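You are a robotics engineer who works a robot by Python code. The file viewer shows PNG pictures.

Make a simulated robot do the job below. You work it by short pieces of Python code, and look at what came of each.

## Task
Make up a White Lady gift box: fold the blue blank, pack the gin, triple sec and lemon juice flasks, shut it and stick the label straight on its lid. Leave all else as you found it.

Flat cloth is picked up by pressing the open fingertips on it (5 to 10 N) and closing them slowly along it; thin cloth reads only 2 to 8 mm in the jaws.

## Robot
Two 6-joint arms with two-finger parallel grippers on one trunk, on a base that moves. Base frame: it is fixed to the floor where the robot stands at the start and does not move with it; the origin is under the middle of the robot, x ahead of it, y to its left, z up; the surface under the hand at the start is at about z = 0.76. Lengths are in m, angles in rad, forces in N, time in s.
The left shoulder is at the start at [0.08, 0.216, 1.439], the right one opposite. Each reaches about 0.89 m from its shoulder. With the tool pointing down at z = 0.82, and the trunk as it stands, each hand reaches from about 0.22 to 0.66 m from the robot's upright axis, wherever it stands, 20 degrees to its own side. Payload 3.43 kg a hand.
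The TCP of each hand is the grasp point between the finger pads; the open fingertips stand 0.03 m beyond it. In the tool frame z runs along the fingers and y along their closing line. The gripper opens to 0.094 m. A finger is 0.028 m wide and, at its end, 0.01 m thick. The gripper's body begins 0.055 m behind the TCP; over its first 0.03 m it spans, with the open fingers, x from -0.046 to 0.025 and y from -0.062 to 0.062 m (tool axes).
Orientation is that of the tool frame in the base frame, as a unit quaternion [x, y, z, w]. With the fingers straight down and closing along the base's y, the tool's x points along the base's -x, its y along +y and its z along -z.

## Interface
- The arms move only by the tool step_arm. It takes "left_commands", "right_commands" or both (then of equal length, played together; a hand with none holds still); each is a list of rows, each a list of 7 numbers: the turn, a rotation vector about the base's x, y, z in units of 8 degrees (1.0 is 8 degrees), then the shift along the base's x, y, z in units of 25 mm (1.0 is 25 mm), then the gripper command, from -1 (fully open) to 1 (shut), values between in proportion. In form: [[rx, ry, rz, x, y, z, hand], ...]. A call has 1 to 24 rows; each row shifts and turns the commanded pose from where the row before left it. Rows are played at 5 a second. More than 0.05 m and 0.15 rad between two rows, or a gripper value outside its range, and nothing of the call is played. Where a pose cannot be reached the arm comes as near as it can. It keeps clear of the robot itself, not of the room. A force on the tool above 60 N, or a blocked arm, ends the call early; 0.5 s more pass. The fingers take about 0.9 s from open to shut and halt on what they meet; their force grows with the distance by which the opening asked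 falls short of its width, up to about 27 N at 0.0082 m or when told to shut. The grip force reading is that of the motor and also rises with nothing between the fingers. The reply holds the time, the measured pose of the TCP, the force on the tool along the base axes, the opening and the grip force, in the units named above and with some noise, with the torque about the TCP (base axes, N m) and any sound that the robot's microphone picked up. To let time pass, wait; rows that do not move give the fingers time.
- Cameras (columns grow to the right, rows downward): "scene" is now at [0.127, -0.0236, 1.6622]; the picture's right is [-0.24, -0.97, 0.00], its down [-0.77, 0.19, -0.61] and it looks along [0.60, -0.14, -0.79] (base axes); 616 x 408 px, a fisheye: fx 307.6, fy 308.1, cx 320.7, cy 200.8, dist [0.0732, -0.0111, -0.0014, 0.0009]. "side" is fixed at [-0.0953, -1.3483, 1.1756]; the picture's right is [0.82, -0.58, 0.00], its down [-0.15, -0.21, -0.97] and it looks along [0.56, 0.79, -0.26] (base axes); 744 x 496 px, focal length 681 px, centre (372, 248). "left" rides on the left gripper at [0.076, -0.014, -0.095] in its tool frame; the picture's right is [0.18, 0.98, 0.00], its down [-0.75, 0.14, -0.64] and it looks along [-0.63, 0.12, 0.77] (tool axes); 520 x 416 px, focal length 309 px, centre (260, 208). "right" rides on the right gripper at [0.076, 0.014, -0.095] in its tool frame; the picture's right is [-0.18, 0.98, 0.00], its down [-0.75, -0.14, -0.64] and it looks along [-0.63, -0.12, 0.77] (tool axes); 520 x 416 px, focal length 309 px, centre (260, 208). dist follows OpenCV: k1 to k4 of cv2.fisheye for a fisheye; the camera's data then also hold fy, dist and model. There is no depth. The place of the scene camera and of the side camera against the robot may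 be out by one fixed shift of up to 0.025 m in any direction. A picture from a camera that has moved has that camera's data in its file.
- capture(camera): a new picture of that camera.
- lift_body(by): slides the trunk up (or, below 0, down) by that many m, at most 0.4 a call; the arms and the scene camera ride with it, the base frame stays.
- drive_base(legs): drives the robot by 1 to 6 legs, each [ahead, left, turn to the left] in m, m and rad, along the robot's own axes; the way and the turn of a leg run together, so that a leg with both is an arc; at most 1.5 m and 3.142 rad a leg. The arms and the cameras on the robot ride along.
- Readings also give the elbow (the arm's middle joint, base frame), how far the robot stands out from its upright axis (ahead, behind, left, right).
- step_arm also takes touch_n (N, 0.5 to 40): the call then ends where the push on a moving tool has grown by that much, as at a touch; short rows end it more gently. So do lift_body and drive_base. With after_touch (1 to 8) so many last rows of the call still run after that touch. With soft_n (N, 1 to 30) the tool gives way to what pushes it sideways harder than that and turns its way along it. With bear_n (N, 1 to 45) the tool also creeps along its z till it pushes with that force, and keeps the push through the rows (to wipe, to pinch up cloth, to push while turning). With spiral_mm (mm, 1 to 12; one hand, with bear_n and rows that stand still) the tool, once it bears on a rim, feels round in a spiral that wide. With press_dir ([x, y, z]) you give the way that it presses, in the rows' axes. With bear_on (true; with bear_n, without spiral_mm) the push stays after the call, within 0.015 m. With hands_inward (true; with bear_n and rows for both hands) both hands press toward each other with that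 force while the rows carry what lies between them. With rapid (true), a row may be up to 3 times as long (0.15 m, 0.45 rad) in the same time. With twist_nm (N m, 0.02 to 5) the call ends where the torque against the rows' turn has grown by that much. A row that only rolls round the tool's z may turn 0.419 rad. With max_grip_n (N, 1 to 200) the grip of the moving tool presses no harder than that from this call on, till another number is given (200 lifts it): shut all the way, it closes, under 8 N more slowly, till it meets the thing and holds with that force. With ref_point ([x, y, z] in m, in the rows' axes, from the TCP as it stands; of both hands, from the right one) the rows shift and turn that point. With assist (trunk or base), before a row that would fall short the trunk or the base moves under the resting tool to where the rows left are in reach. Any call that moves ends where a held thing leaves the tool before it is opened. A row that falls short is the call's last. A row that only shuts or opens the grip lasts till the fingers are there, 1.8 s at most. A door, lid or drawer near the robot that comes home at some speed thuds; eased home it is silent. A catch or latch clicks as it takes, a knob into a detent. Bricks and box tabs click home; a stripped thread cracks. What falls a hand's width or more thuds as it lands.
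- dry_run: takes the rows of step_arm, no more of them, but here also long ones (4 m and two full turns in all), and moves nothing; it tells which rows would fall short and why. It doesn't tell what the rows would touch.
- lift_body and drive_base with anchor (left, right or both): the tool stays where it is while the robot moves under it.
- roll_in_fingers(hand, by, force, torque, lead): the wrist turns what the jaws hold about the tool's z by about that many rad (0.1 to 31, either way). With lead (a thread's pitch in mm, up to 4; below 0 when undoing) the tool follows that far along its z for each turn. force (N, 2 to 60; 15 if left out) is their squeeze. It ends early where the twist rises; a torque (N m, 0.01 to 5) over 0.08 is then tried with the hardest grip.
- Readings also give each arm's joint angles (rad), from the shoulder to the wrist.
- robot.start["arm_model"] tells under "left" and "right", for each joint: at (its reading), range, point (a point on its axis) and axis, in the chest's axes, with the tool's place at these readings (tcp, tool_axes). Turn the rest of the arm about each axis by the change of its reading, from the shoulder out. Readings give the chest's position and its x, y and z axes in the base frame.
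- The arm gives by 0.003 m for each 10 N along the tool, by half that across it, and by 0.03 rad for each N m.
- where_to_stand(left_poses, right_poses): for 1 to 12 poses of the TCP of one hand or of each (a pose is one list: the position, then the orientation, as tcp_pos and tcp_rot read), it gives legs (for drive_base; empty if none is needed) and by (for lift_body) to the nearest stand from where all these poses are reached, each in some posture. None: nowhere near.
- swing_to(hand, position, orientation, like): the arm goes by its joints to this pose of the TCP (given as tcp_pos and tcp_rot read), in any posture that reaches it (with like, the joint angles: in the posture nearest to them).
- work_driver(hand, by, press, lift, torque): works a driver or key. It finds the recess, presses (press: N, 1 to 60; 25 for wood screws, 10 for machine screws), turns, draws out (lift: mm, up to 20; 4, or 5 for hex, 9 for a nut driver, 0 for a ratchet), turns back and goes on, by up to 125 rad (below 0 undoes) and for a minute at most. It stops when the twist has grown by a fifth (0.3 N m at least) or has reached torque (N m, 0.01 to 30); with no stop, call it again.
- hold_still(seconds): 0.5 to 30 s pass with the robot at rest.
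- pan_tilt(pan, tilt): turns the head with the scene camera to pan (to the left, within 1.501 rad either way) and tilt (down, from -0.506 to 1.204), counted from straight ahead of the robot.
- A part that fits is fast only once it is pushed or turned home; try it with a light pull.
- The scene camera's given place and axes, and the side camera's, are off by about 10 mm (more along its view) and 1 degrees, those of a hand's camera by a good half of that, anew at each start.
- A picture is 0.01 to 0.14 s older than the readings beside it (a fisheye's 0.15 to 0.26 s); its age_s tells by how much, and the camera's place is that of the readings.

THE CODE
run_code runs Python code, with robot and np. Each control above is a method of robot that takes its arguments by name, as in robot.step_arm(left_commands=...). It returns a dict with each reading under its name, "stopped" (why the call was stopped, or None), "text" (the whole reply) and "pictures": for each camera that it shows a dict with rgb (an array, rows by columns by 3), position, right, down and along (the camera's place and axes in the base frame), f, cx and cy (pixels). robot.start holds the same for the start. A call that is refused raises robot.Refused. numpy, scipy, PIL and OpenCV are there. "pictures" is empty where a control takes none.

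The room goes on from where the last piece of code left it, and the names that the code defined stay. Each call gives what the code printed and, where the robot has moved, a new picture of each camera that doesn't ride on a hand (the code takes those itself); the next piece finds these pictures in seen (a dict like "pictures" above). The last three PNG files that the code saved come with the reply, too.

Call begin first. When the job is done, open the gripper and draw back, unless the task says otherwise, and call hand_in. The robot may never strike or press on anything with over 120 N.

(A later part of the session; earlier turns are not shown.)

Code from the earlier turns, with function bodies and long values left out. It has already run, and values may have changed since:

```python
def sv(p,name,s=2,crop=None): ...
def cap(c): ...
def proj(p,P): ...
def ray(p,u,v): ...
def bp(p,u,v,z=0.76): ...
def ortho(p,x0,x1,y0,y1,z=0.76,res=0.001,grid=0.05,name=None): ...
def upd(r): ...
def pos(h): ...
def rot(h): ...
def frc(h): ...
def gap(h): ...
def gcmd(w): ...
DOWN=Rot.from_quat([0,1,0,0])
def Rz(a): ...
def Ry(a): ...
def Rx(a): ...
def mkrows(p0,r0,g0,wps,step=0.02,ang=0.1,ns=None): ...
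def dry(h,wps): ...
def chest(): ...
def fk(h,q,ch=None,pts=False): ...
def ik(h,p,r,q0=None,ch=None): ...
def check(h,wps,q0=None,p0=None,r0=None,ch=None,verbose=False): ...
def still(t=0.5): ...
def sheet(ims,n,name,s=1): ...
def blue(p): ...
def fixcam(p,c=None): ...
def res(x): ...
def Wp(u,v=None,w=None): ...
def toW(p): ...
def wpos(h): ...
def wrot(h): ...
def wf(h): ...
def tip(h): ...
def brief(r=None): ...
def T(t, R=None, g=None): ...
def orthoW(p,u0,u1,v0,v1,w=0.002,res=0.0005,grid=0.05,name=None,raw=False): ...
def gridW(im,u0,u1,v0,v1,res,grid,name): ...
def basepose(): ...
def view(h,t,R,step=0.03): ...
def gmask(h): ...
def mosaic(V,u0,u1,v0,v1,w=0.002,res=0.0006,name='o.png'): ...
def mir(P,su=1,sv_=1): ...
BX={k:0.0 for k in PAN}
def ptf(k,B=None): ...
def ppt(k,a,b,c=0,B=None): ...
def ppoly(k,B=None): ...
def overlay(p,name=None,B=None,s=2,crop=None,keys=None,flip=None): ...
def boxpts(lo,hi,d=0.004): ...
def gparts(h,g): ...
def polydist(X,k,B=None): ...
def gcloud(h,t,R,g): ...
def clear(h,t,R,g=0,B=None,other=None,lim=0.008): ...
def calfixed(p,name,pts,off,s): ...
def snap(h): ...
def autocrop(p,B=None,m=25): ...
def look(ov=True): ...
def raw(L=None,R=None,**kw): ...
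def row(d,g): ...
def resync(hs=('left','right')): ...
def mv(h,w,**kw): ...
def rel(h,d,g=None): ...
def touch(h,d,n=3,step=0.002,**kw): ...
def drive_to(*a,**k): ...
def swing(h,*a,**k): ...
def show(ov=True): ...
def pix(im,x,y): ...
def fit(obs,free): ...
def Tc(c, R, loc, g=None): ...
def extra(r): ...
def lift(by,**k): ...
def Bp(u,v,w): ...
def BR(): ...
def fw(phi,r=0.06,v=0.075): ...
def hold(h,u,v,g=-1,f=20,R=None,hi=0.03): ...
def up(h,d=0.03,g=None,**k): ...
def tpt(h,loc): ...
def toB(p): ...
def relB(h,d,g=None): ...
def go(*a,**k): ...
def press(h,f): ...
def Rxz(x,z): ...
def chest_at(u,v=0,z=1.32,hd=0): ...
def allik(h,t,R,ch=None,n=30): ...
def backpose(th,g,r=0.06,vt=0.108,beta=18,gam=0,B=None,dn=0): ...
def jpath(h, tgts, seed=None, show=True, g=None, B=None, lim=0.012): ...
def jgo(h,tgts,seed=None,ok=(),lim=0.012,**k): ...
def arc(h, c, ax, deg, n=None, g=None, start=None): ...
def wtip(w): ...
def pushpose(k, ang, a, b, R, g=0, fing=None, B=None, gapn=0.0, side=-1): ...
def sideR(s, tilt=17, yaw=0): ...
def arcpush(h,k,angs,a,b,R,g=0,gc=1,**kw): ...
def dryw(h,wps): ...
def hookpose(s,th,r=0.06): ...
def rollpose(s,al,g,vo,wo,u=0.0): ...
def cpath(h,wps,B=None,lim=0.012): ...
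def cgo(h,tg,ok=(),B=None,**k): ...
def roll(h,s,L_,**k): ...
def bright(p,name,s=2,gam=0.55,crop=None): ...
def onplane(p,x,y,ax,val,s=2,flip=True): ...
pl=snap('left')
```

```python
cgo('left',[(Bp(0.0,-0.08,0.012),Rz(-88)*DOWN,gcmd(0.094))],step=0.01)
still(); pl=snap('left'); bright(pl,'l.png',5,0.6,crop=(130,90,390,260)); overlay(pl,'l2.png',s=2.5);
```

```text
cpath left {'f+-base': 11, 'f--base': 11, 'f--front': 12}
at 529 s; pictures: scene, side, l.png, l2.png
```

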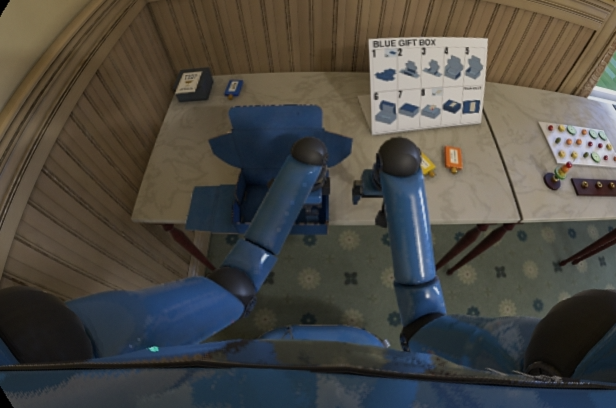

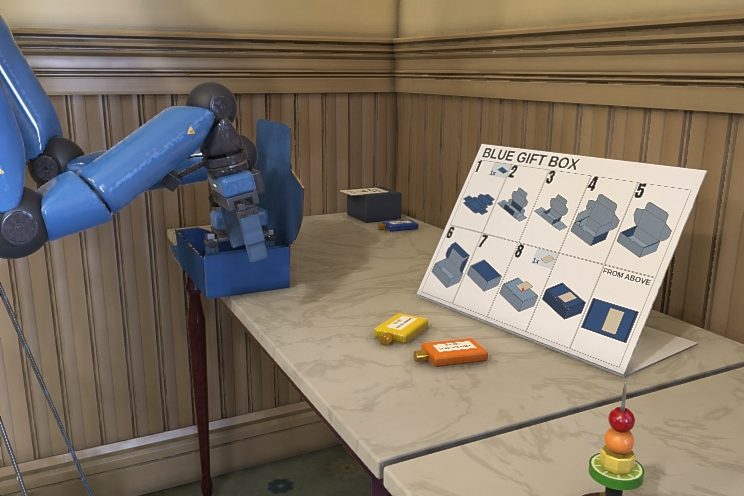

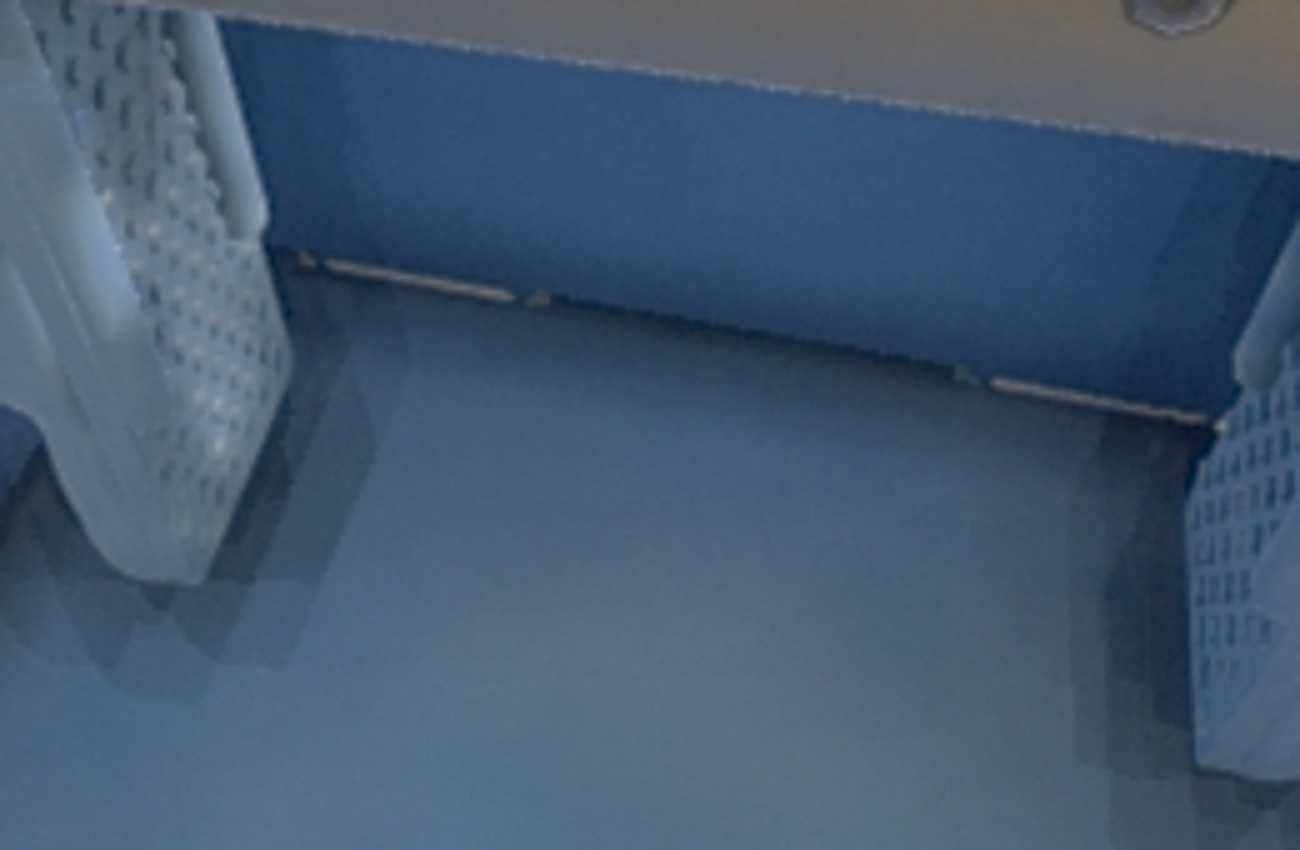

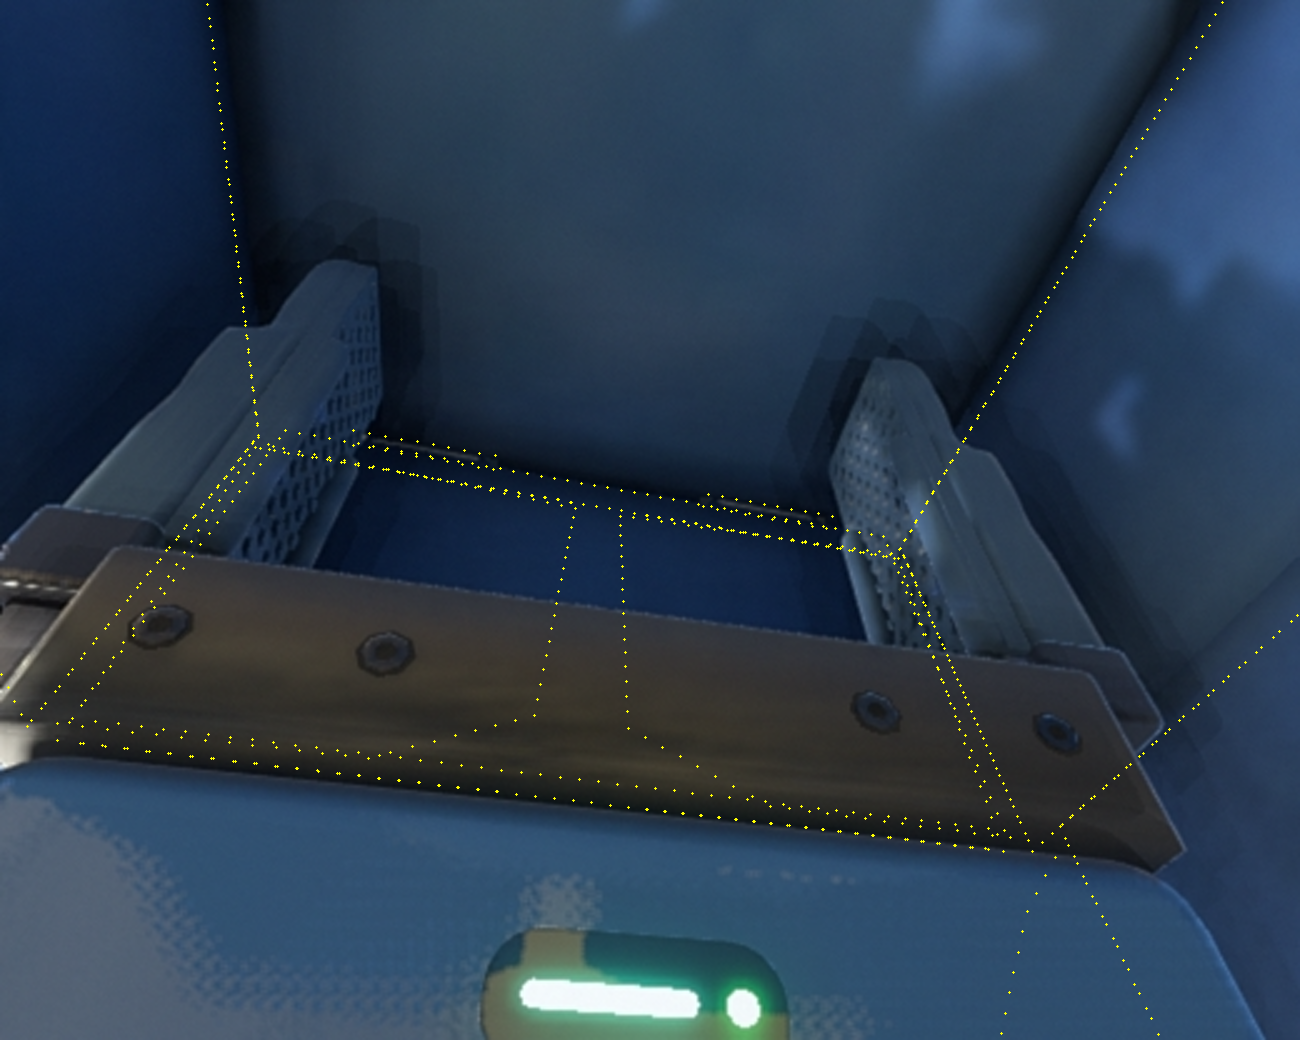

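```python
LOG=[]
def extra(r):
    LOG.append(r['text'])
    keys=('clock','left_','right_','trunk travel','robot x','stands out','chest ','head pan','left joints allow','right joints allow','stops so far')
    for l in r['text'].split('\n'):
        if l.strip() and (not l.startswith(keys) or any(w in l for w in('click','sound','heard','thud'))): print('  >>',l)
cgo('left',[(Bp(-0.003,0.0,0.025),Rz(-80)*DOWN,gcmd(0.04)),(Bp(-0.003,0.02,0.03),DOWN,1),(Bp(-0.003,0.03,0.098),Ry(-8)*DOWN,1),(Bp(-0.04,0.20,0.10),Ry(-20)*DOWN,1)],ang=0.13)
lift(0.035,anchor='both'); drive_to(-0.67,0.0,0,anchor='both')
cgo('right',[(Bp(-0.012,-0.02,0.10),Ry(-5)*DOWN,-1),(Bp(-0.008,0.012,0.05),DOWN,-1)])
hold('right',-0.008,0.015,f=26,hi=0.02)
BX.update(front=88,back=88); look()
```

```text
cpath left {}
chest [-0.0904, -0.1483, 1.3512] None
base [-0.668  0.002  0.241] None
cpath right {}
hold right [-0.1169  0.0185  0.0035] [-4.5 -3.3 17.3]
at 548 s; pictures: scene, side, h.png, s.png, d.png
```

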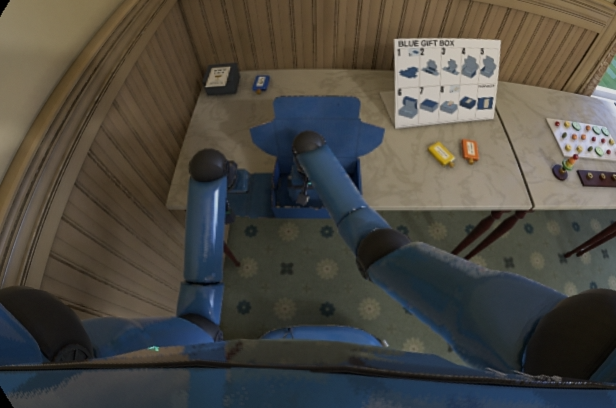

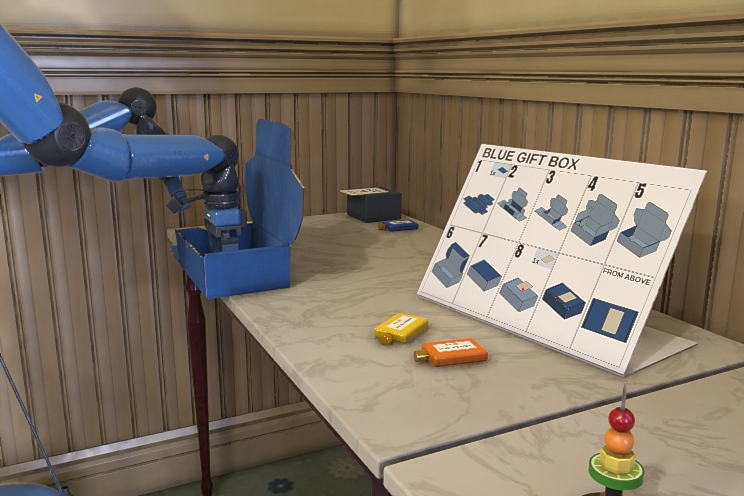

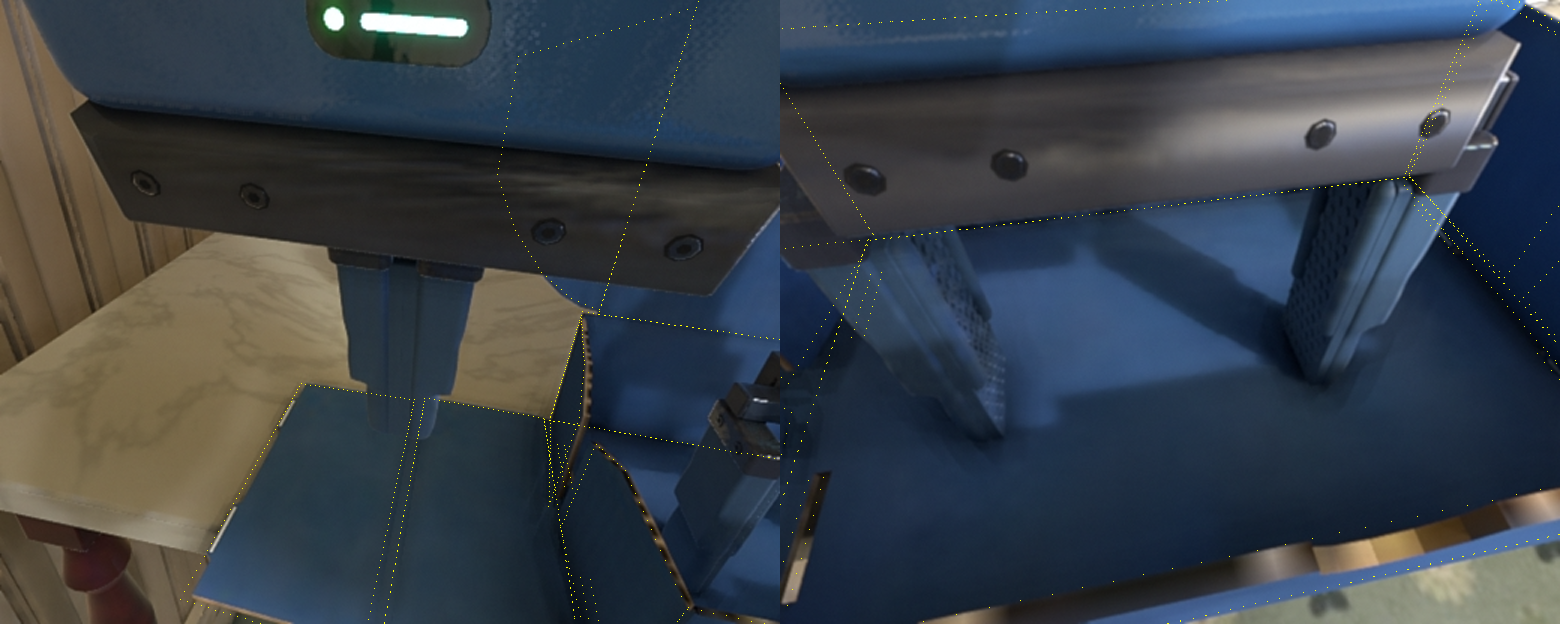

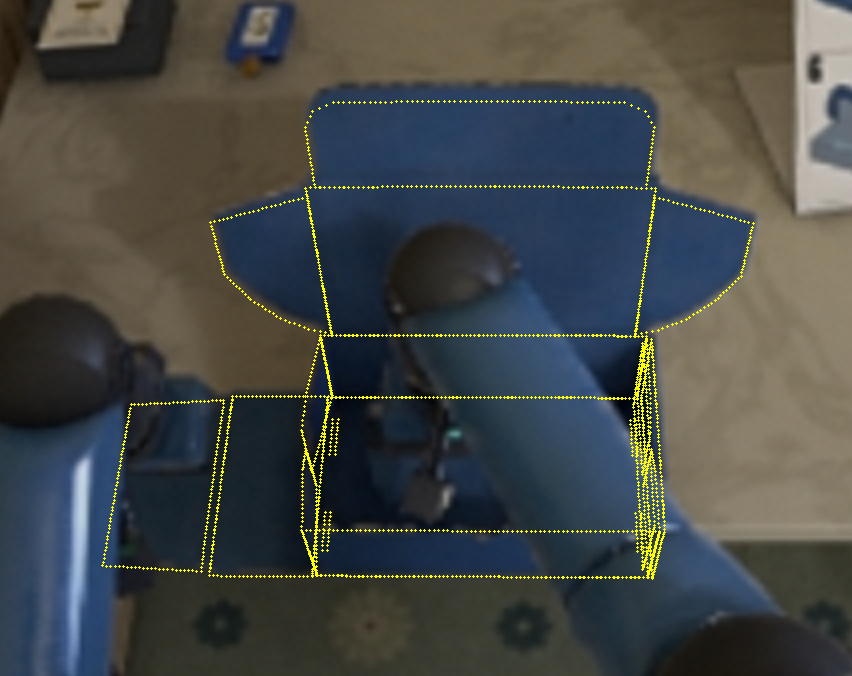

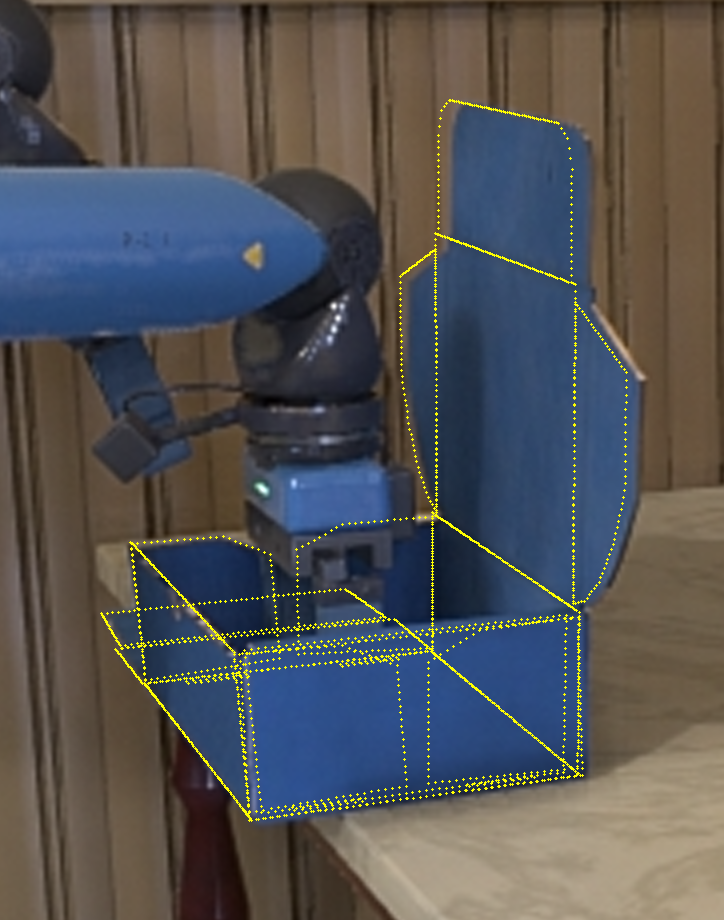

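```python
print(BX)
print(basepose())
for h in ('left','right'):
    print(h, tip(h), wf(h), gap(h))
look()
```

```text
{'base': 0.0, 'front': 88, 'back': 88, 'lid': 0.0, 'tuck': 0.0, 'efL': np.float64(85.78161952635709), 'ebL': np.float64(82.33703546336281), 'flL': 0.0, 'sL': 0.0, 'spL': 0.0, 'inL': 0.0, 'efR': 90, 'ebR': 90, 'flR': 0.0, 'sR': 90, 'spR': 90, 'inR': 90, 'u': -0.1085, 'v': np.float64(0.0024658400135717513), 'yaw': np.float64(0.14323629909481583)}
(np.float64(-0.6677478053660041), np.float64(0.002041673060281347), np.float64(0.24104151401148677))
left [-0.1525  0.2034  0.1015] [ 0.3275 -0.1509 -0.2   ] 0.0
right [-0.1169  0.0185  0.0035] [-4.5346 -3.3462 17.3   ] 0.0936
at 548 s; pictures: h.png, s.png, d.png
```

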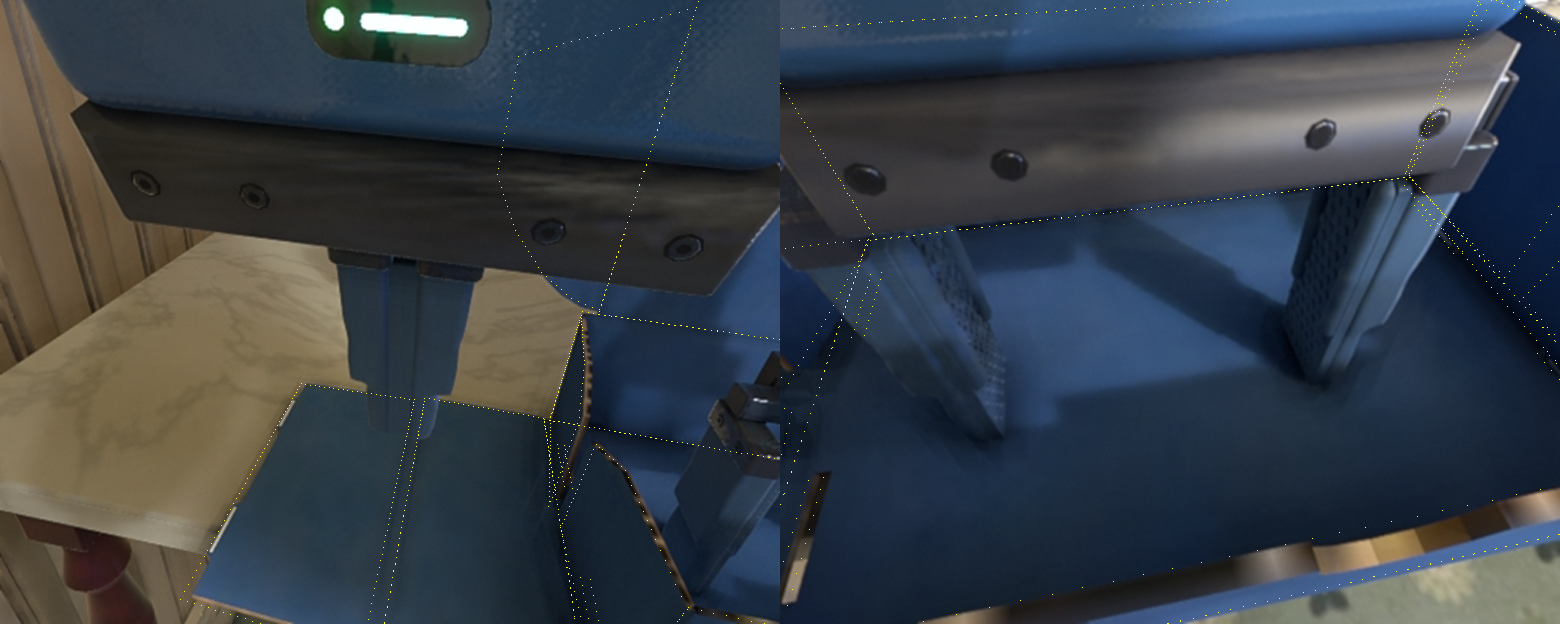

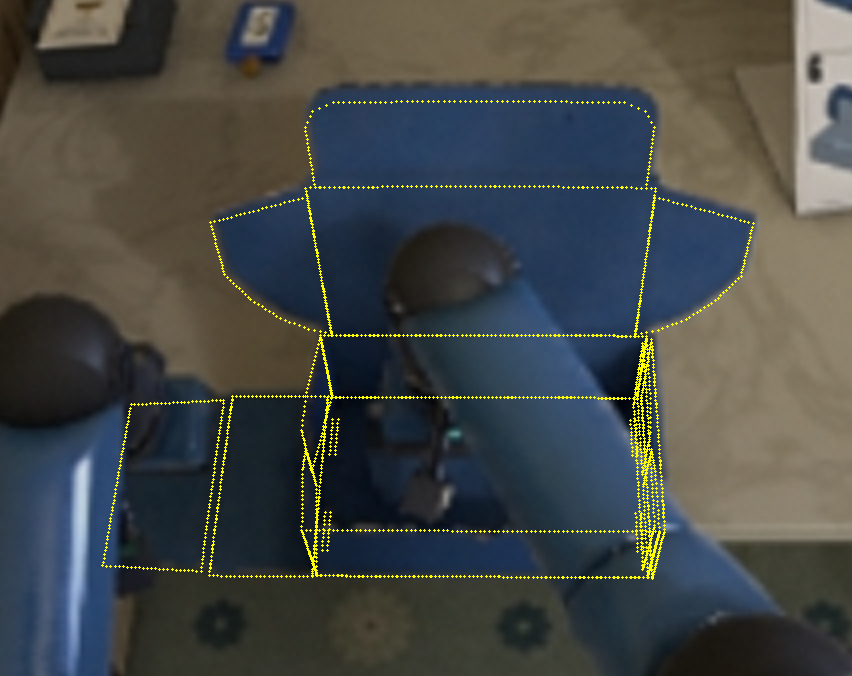

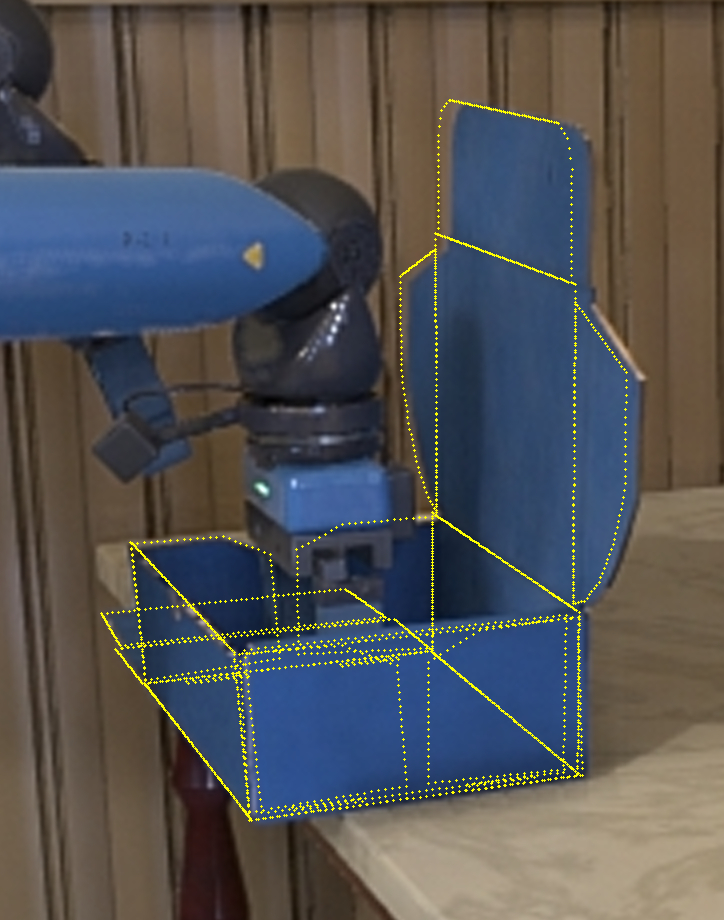

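```python
press('right',26)
Rh=BR()*Ry(-50)*DOWN
t0=hookpose(1,0)[0]; print(t0)
A=np.array
cgo('left',[(t0+A([-0.03,0.02,0.12]),Rh,1),(t0+A([-0.05,-0.005,0.06]),Rh,1),(t0+A([-0.045,-0.008,-0.008]),Rh,1)],step=0.015)
print(tip('left'),wf('left'),wf('right'))
look()
```

```text
press right [-0.1168  0.0186  0.0034] [-7.  -7.3 23.4]
[-0.1687  0.1993 -0.0332]
cpath left {}
[-0.2142  0.1952 -0.0419] [ 0.343  -0.2497 -0.6   ] [-5.7107 -6.1635 22.8   ]
at 553 s; pictures: scene, side, h.png, s.png, d.png
```

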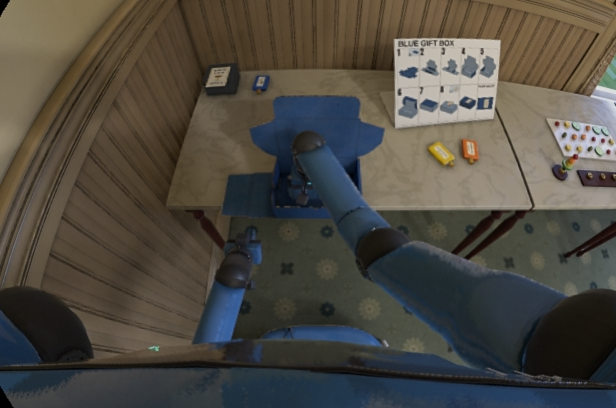

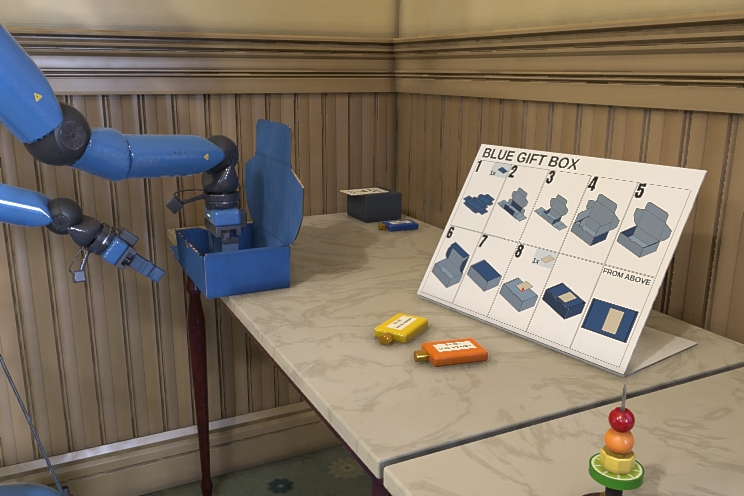

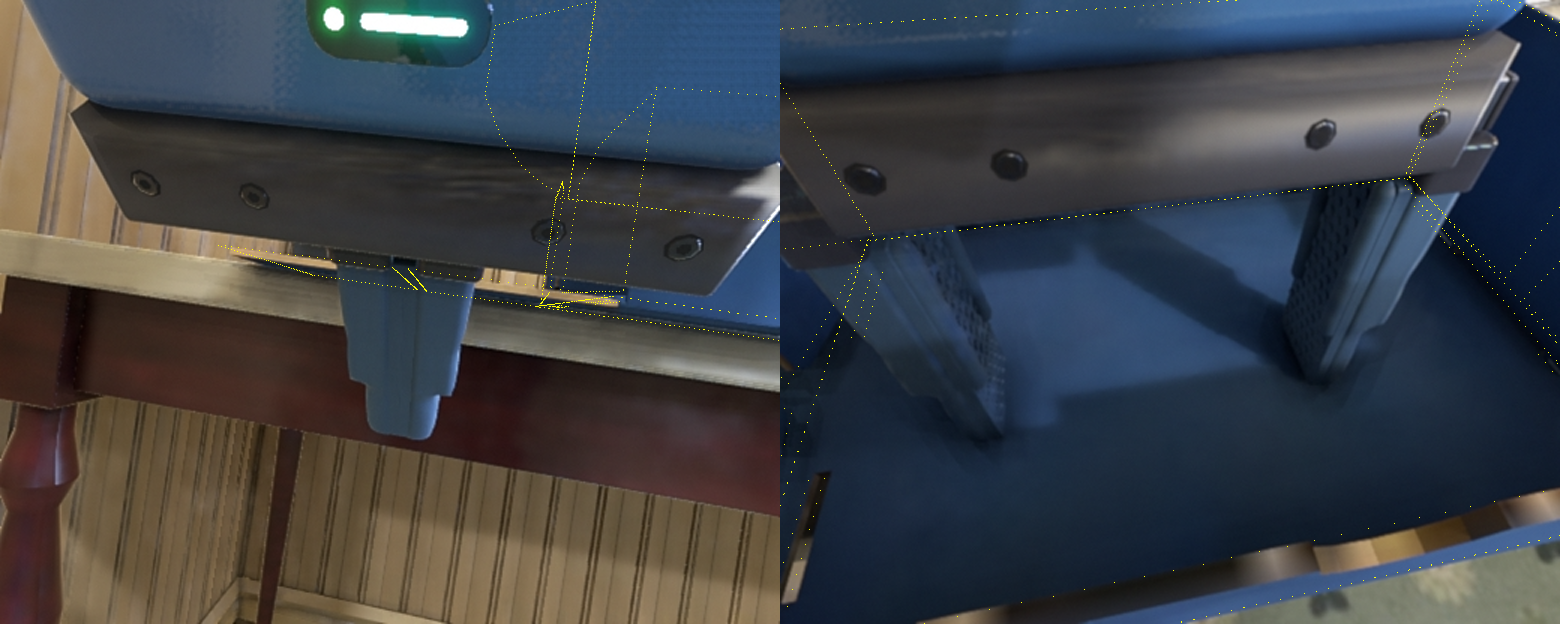

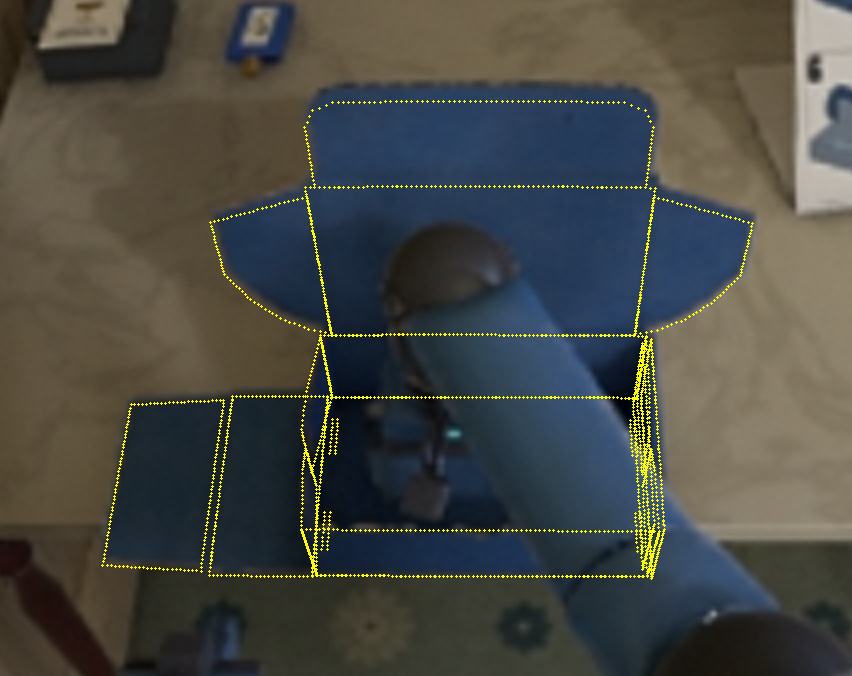

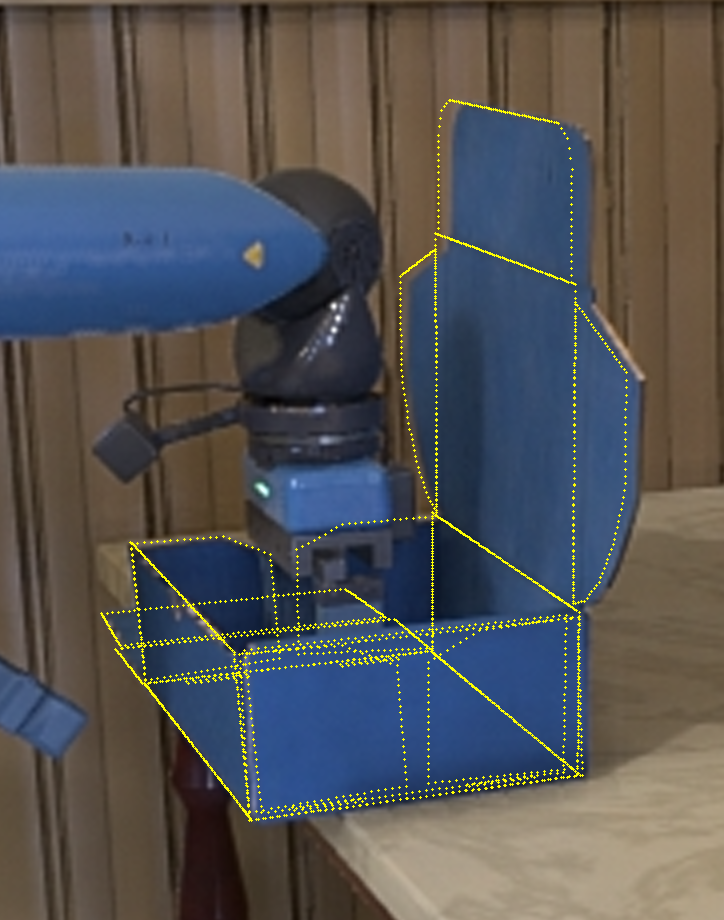

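```python
mv('left',T(t0+A([0,-0.008,-0.008]),Rh,1),step=0.008,hold=2)
print(wf('left'))
for x,r in [(5,.056),(15,.056),(25,.056),(38,.058),(50,.058)]:
    mv('left',T(*hookpose(1,x,r),1),step=0.006,hold=1,quiet=True); print(x,tip('left'),wf('left').round(1),wf('right').round(1))
BX['sL']=50
look()
```

```text
L tip [-0.1686  0.19   -0.0419] z [ 0.77 -0.   -0.64] y [0. 1. 0.] F [-1.   0.1  0.2] gap 0.0 gf 21.5
R tip [-0.1165  0.0187  0.0034] z [ 0. -0. -1.] y [-0.  1. -0.] F [-6.4 -6.9 22.2] gap 0.0936 gf 0.0
[-1.0345  0.1408  0.2   ]
5 [-0.169   0.1955 -0.0278] [-1.   0.4 -1.2] [-6.7 -6.9 23.1]
15 [-0.1686  0.1938 -0.0183] [-0.7  0.9 -1.9] [-6.8 -6.8 22.4]
25 [-0.1692  0.1929 -0.0089] [-1.4  2.1 -2.8] [-6.1 -6.1 23.6]
38 [-0.1703  0.1864  0.0017] [-1.2  0.  -2.4] [-6.6 -5.9 24.2]
50 [-0.1695  0.1793  0.0116] [-3.7  1.5 -1.9] [-4.8 -6.6 23.3]
at 560 s; pictures: scene, side, h.png, s.png, d.png
```

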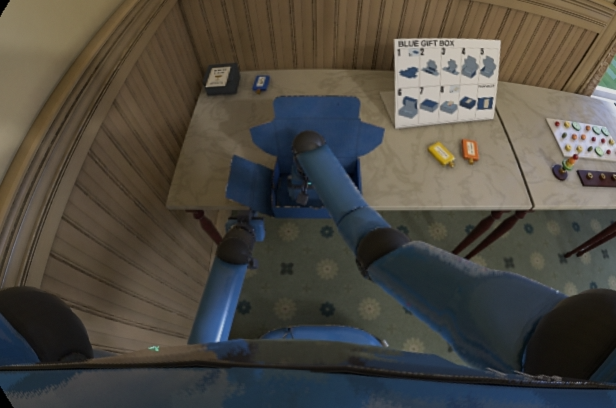

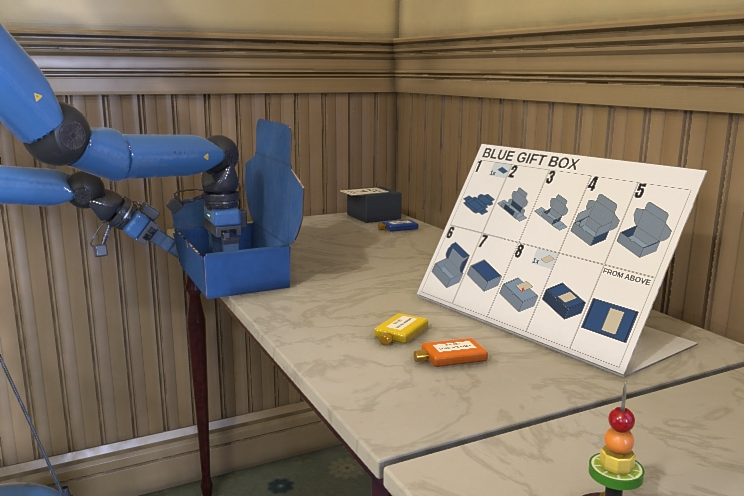

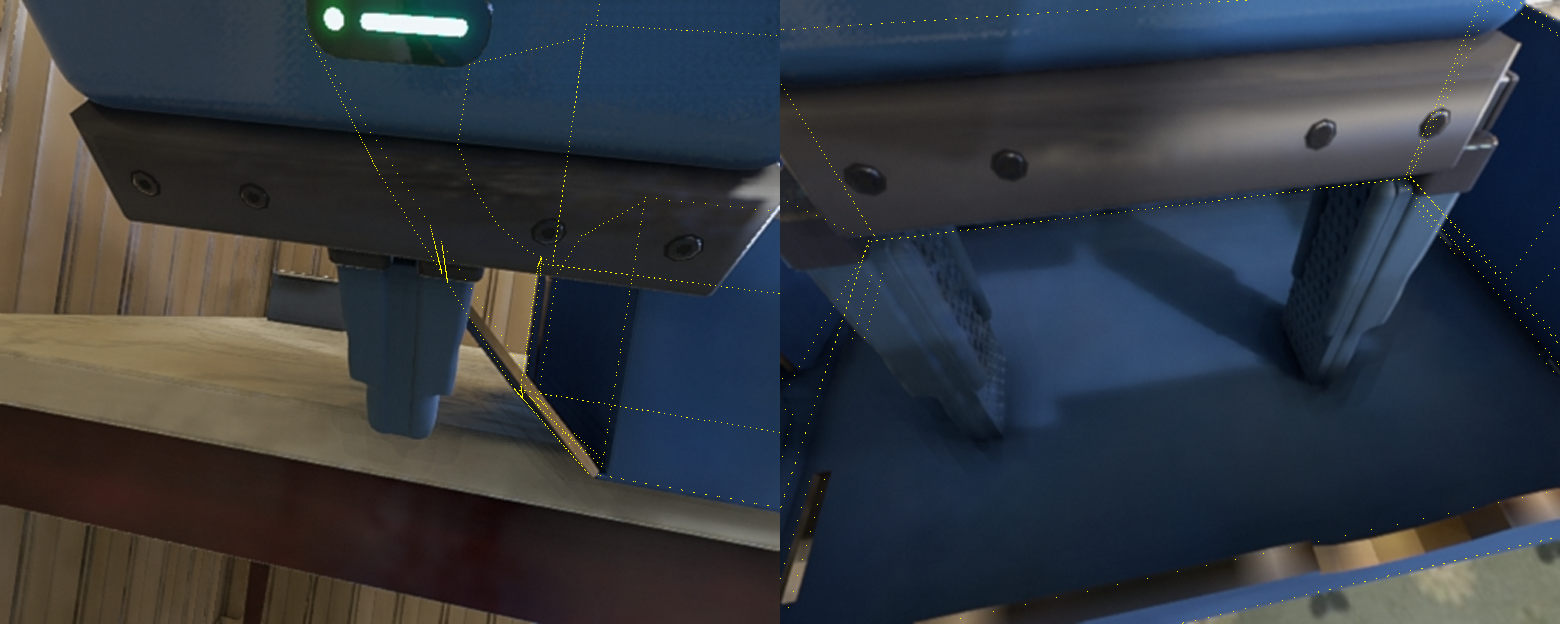

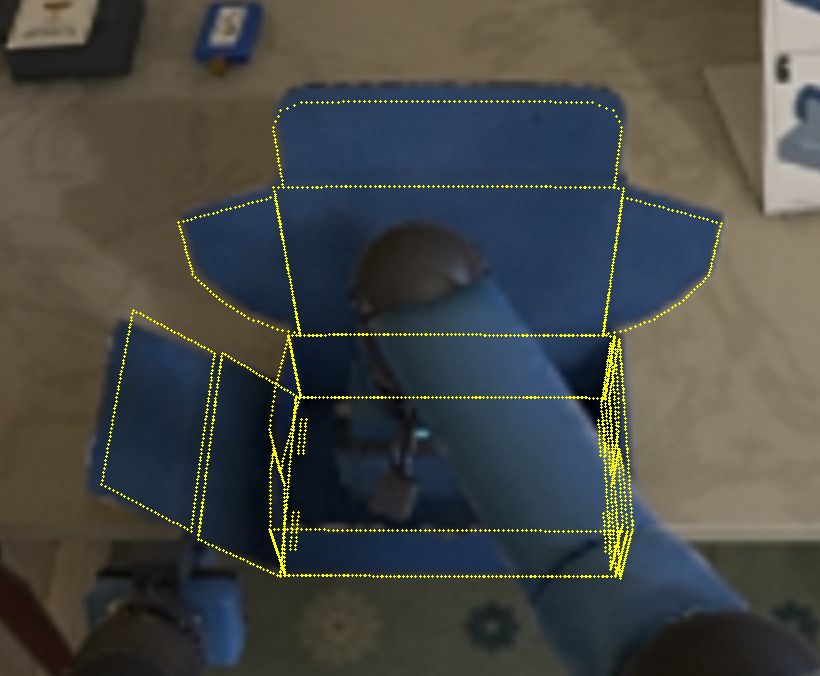

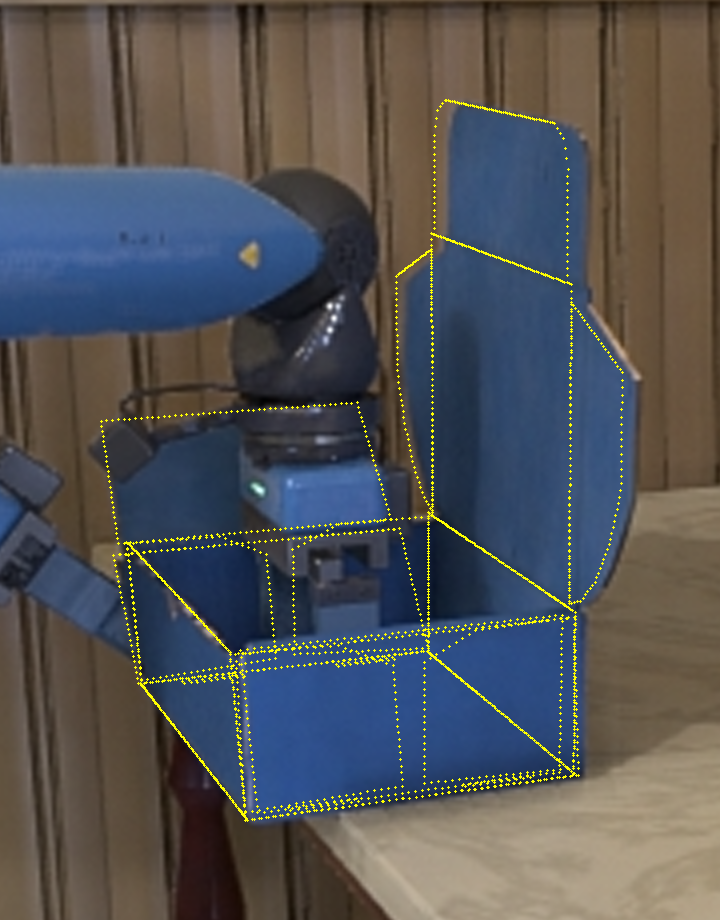

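```python
for x,r in [(62,.06),(74,.06),(84,.06),(90,.06)]:
    mv('left',T(*hookpose(1,x,r),1),step=0.006,hold=2,quiet=True); print(x,tip('left'),wf('left').round(1),wf('right').round(1))
BX['sL']=88
look()
```

```text
62 [-0.1692  0.1687  0.0213] [-1.9  2.1 -1.4] [-6.2 -6.3 22.9]
74 [-0.1688  0.1585  0.025 ] [-0.5  0.3 -2.1] [-5.9 -5.9 22.6]
84 [-0.1691  0.1478  0.0283] [-0.3  3.   0.5] [-4.8 -6.9 22.2]
90 [-0.1691  0.1414  0.0291] [0.1 0.9 0.3] [-5.4 -5.3 22.7]
at 564 s; pictures: scene, side, h.png, s.png, d.png
```

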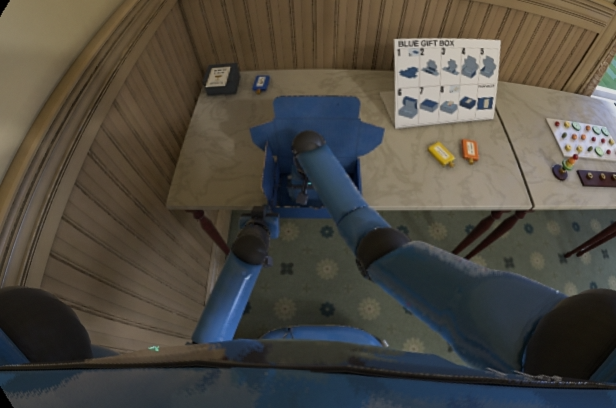

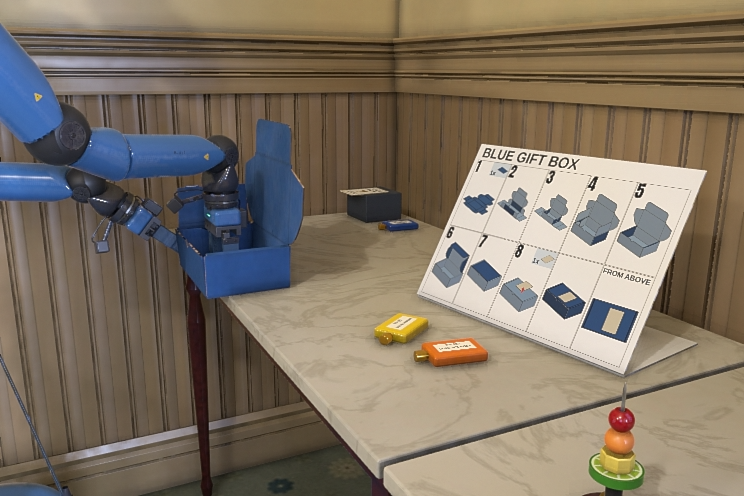

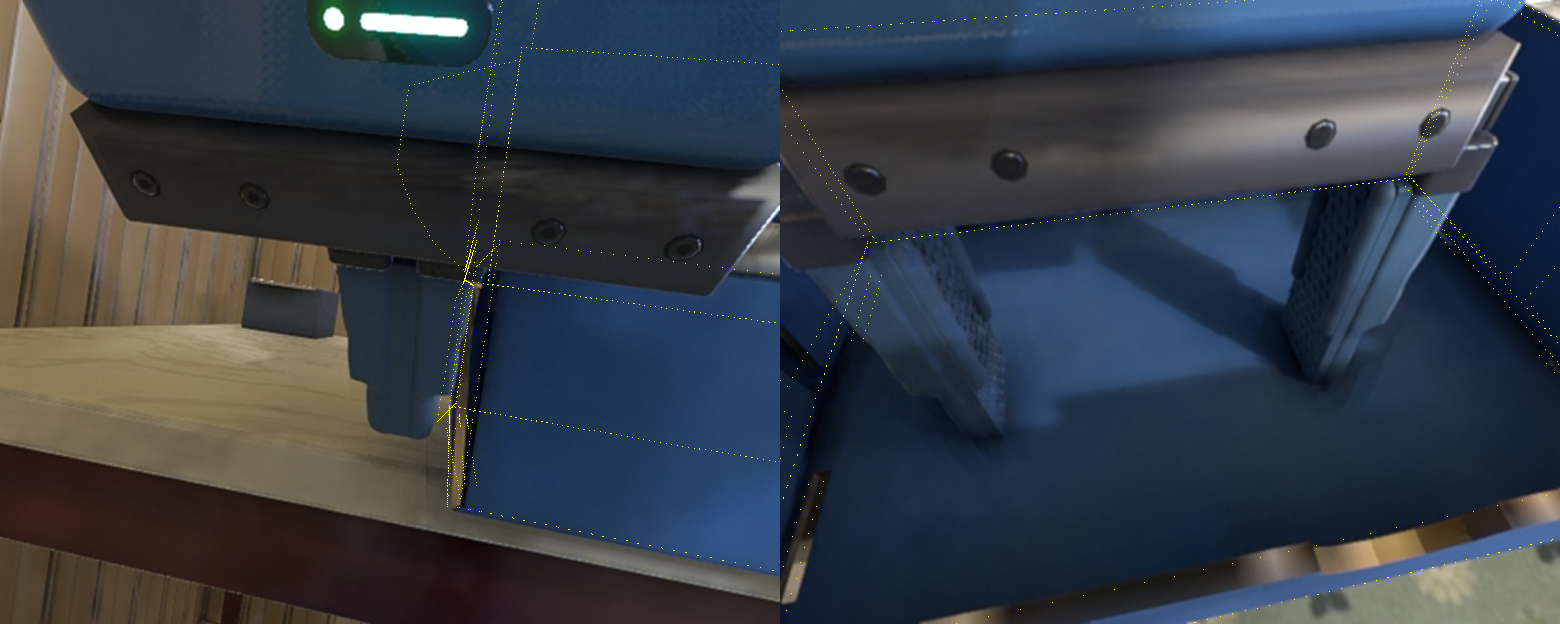

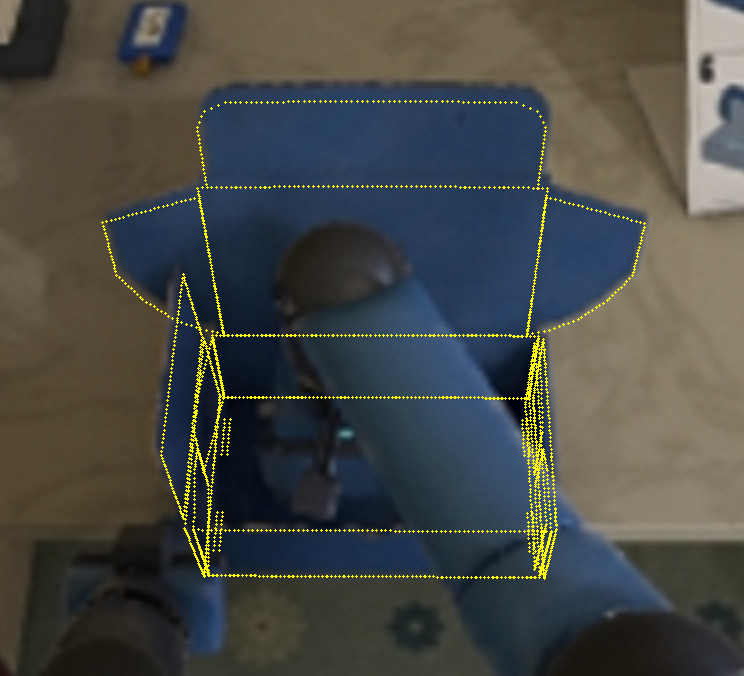

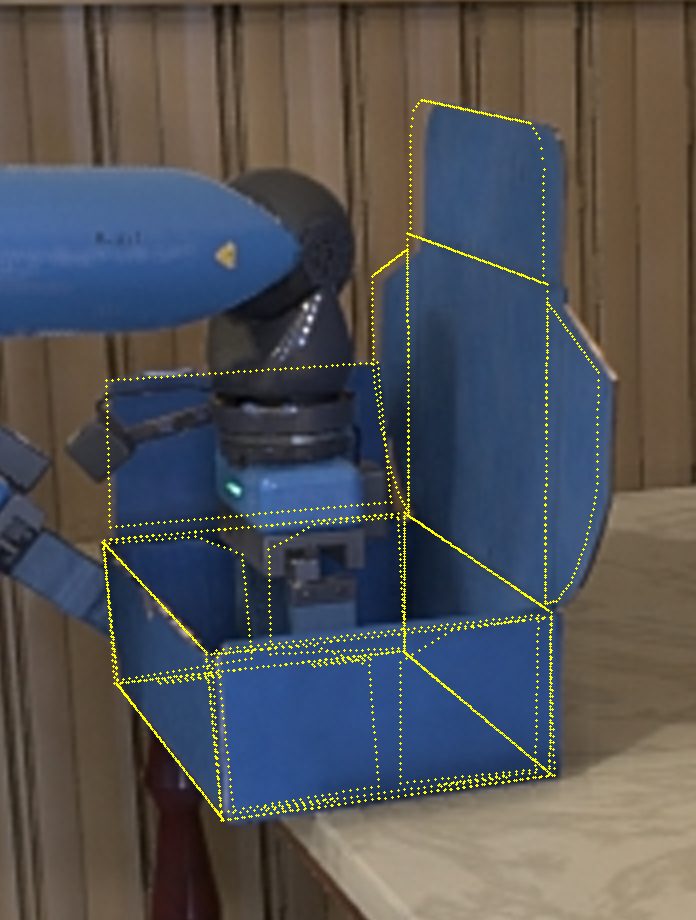

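```python
mv('left',[T(*hookpose(1,x,.06),1) for x in (78,66,54,42)],step=0.008,hold=1,quiet=True)
mv('left',rel('left',[-0.05,0.01,0.0]),step=0.012,quiet=True)
BX['sL']=56; BX['v']=0.001; BX['lid']=-3
mv('left',rel('left',[-0.01,0.03,0.10]),step=0.015,quiet=True,hold=2)
print(tip('left'),wf('left'))
look()
```

```text
[-0.2307  0.2257  0.1078] [-0.5873  0.5149  0.9   ]
at 569 s; pictures: scene, side, h.png, s.png, d.png
```

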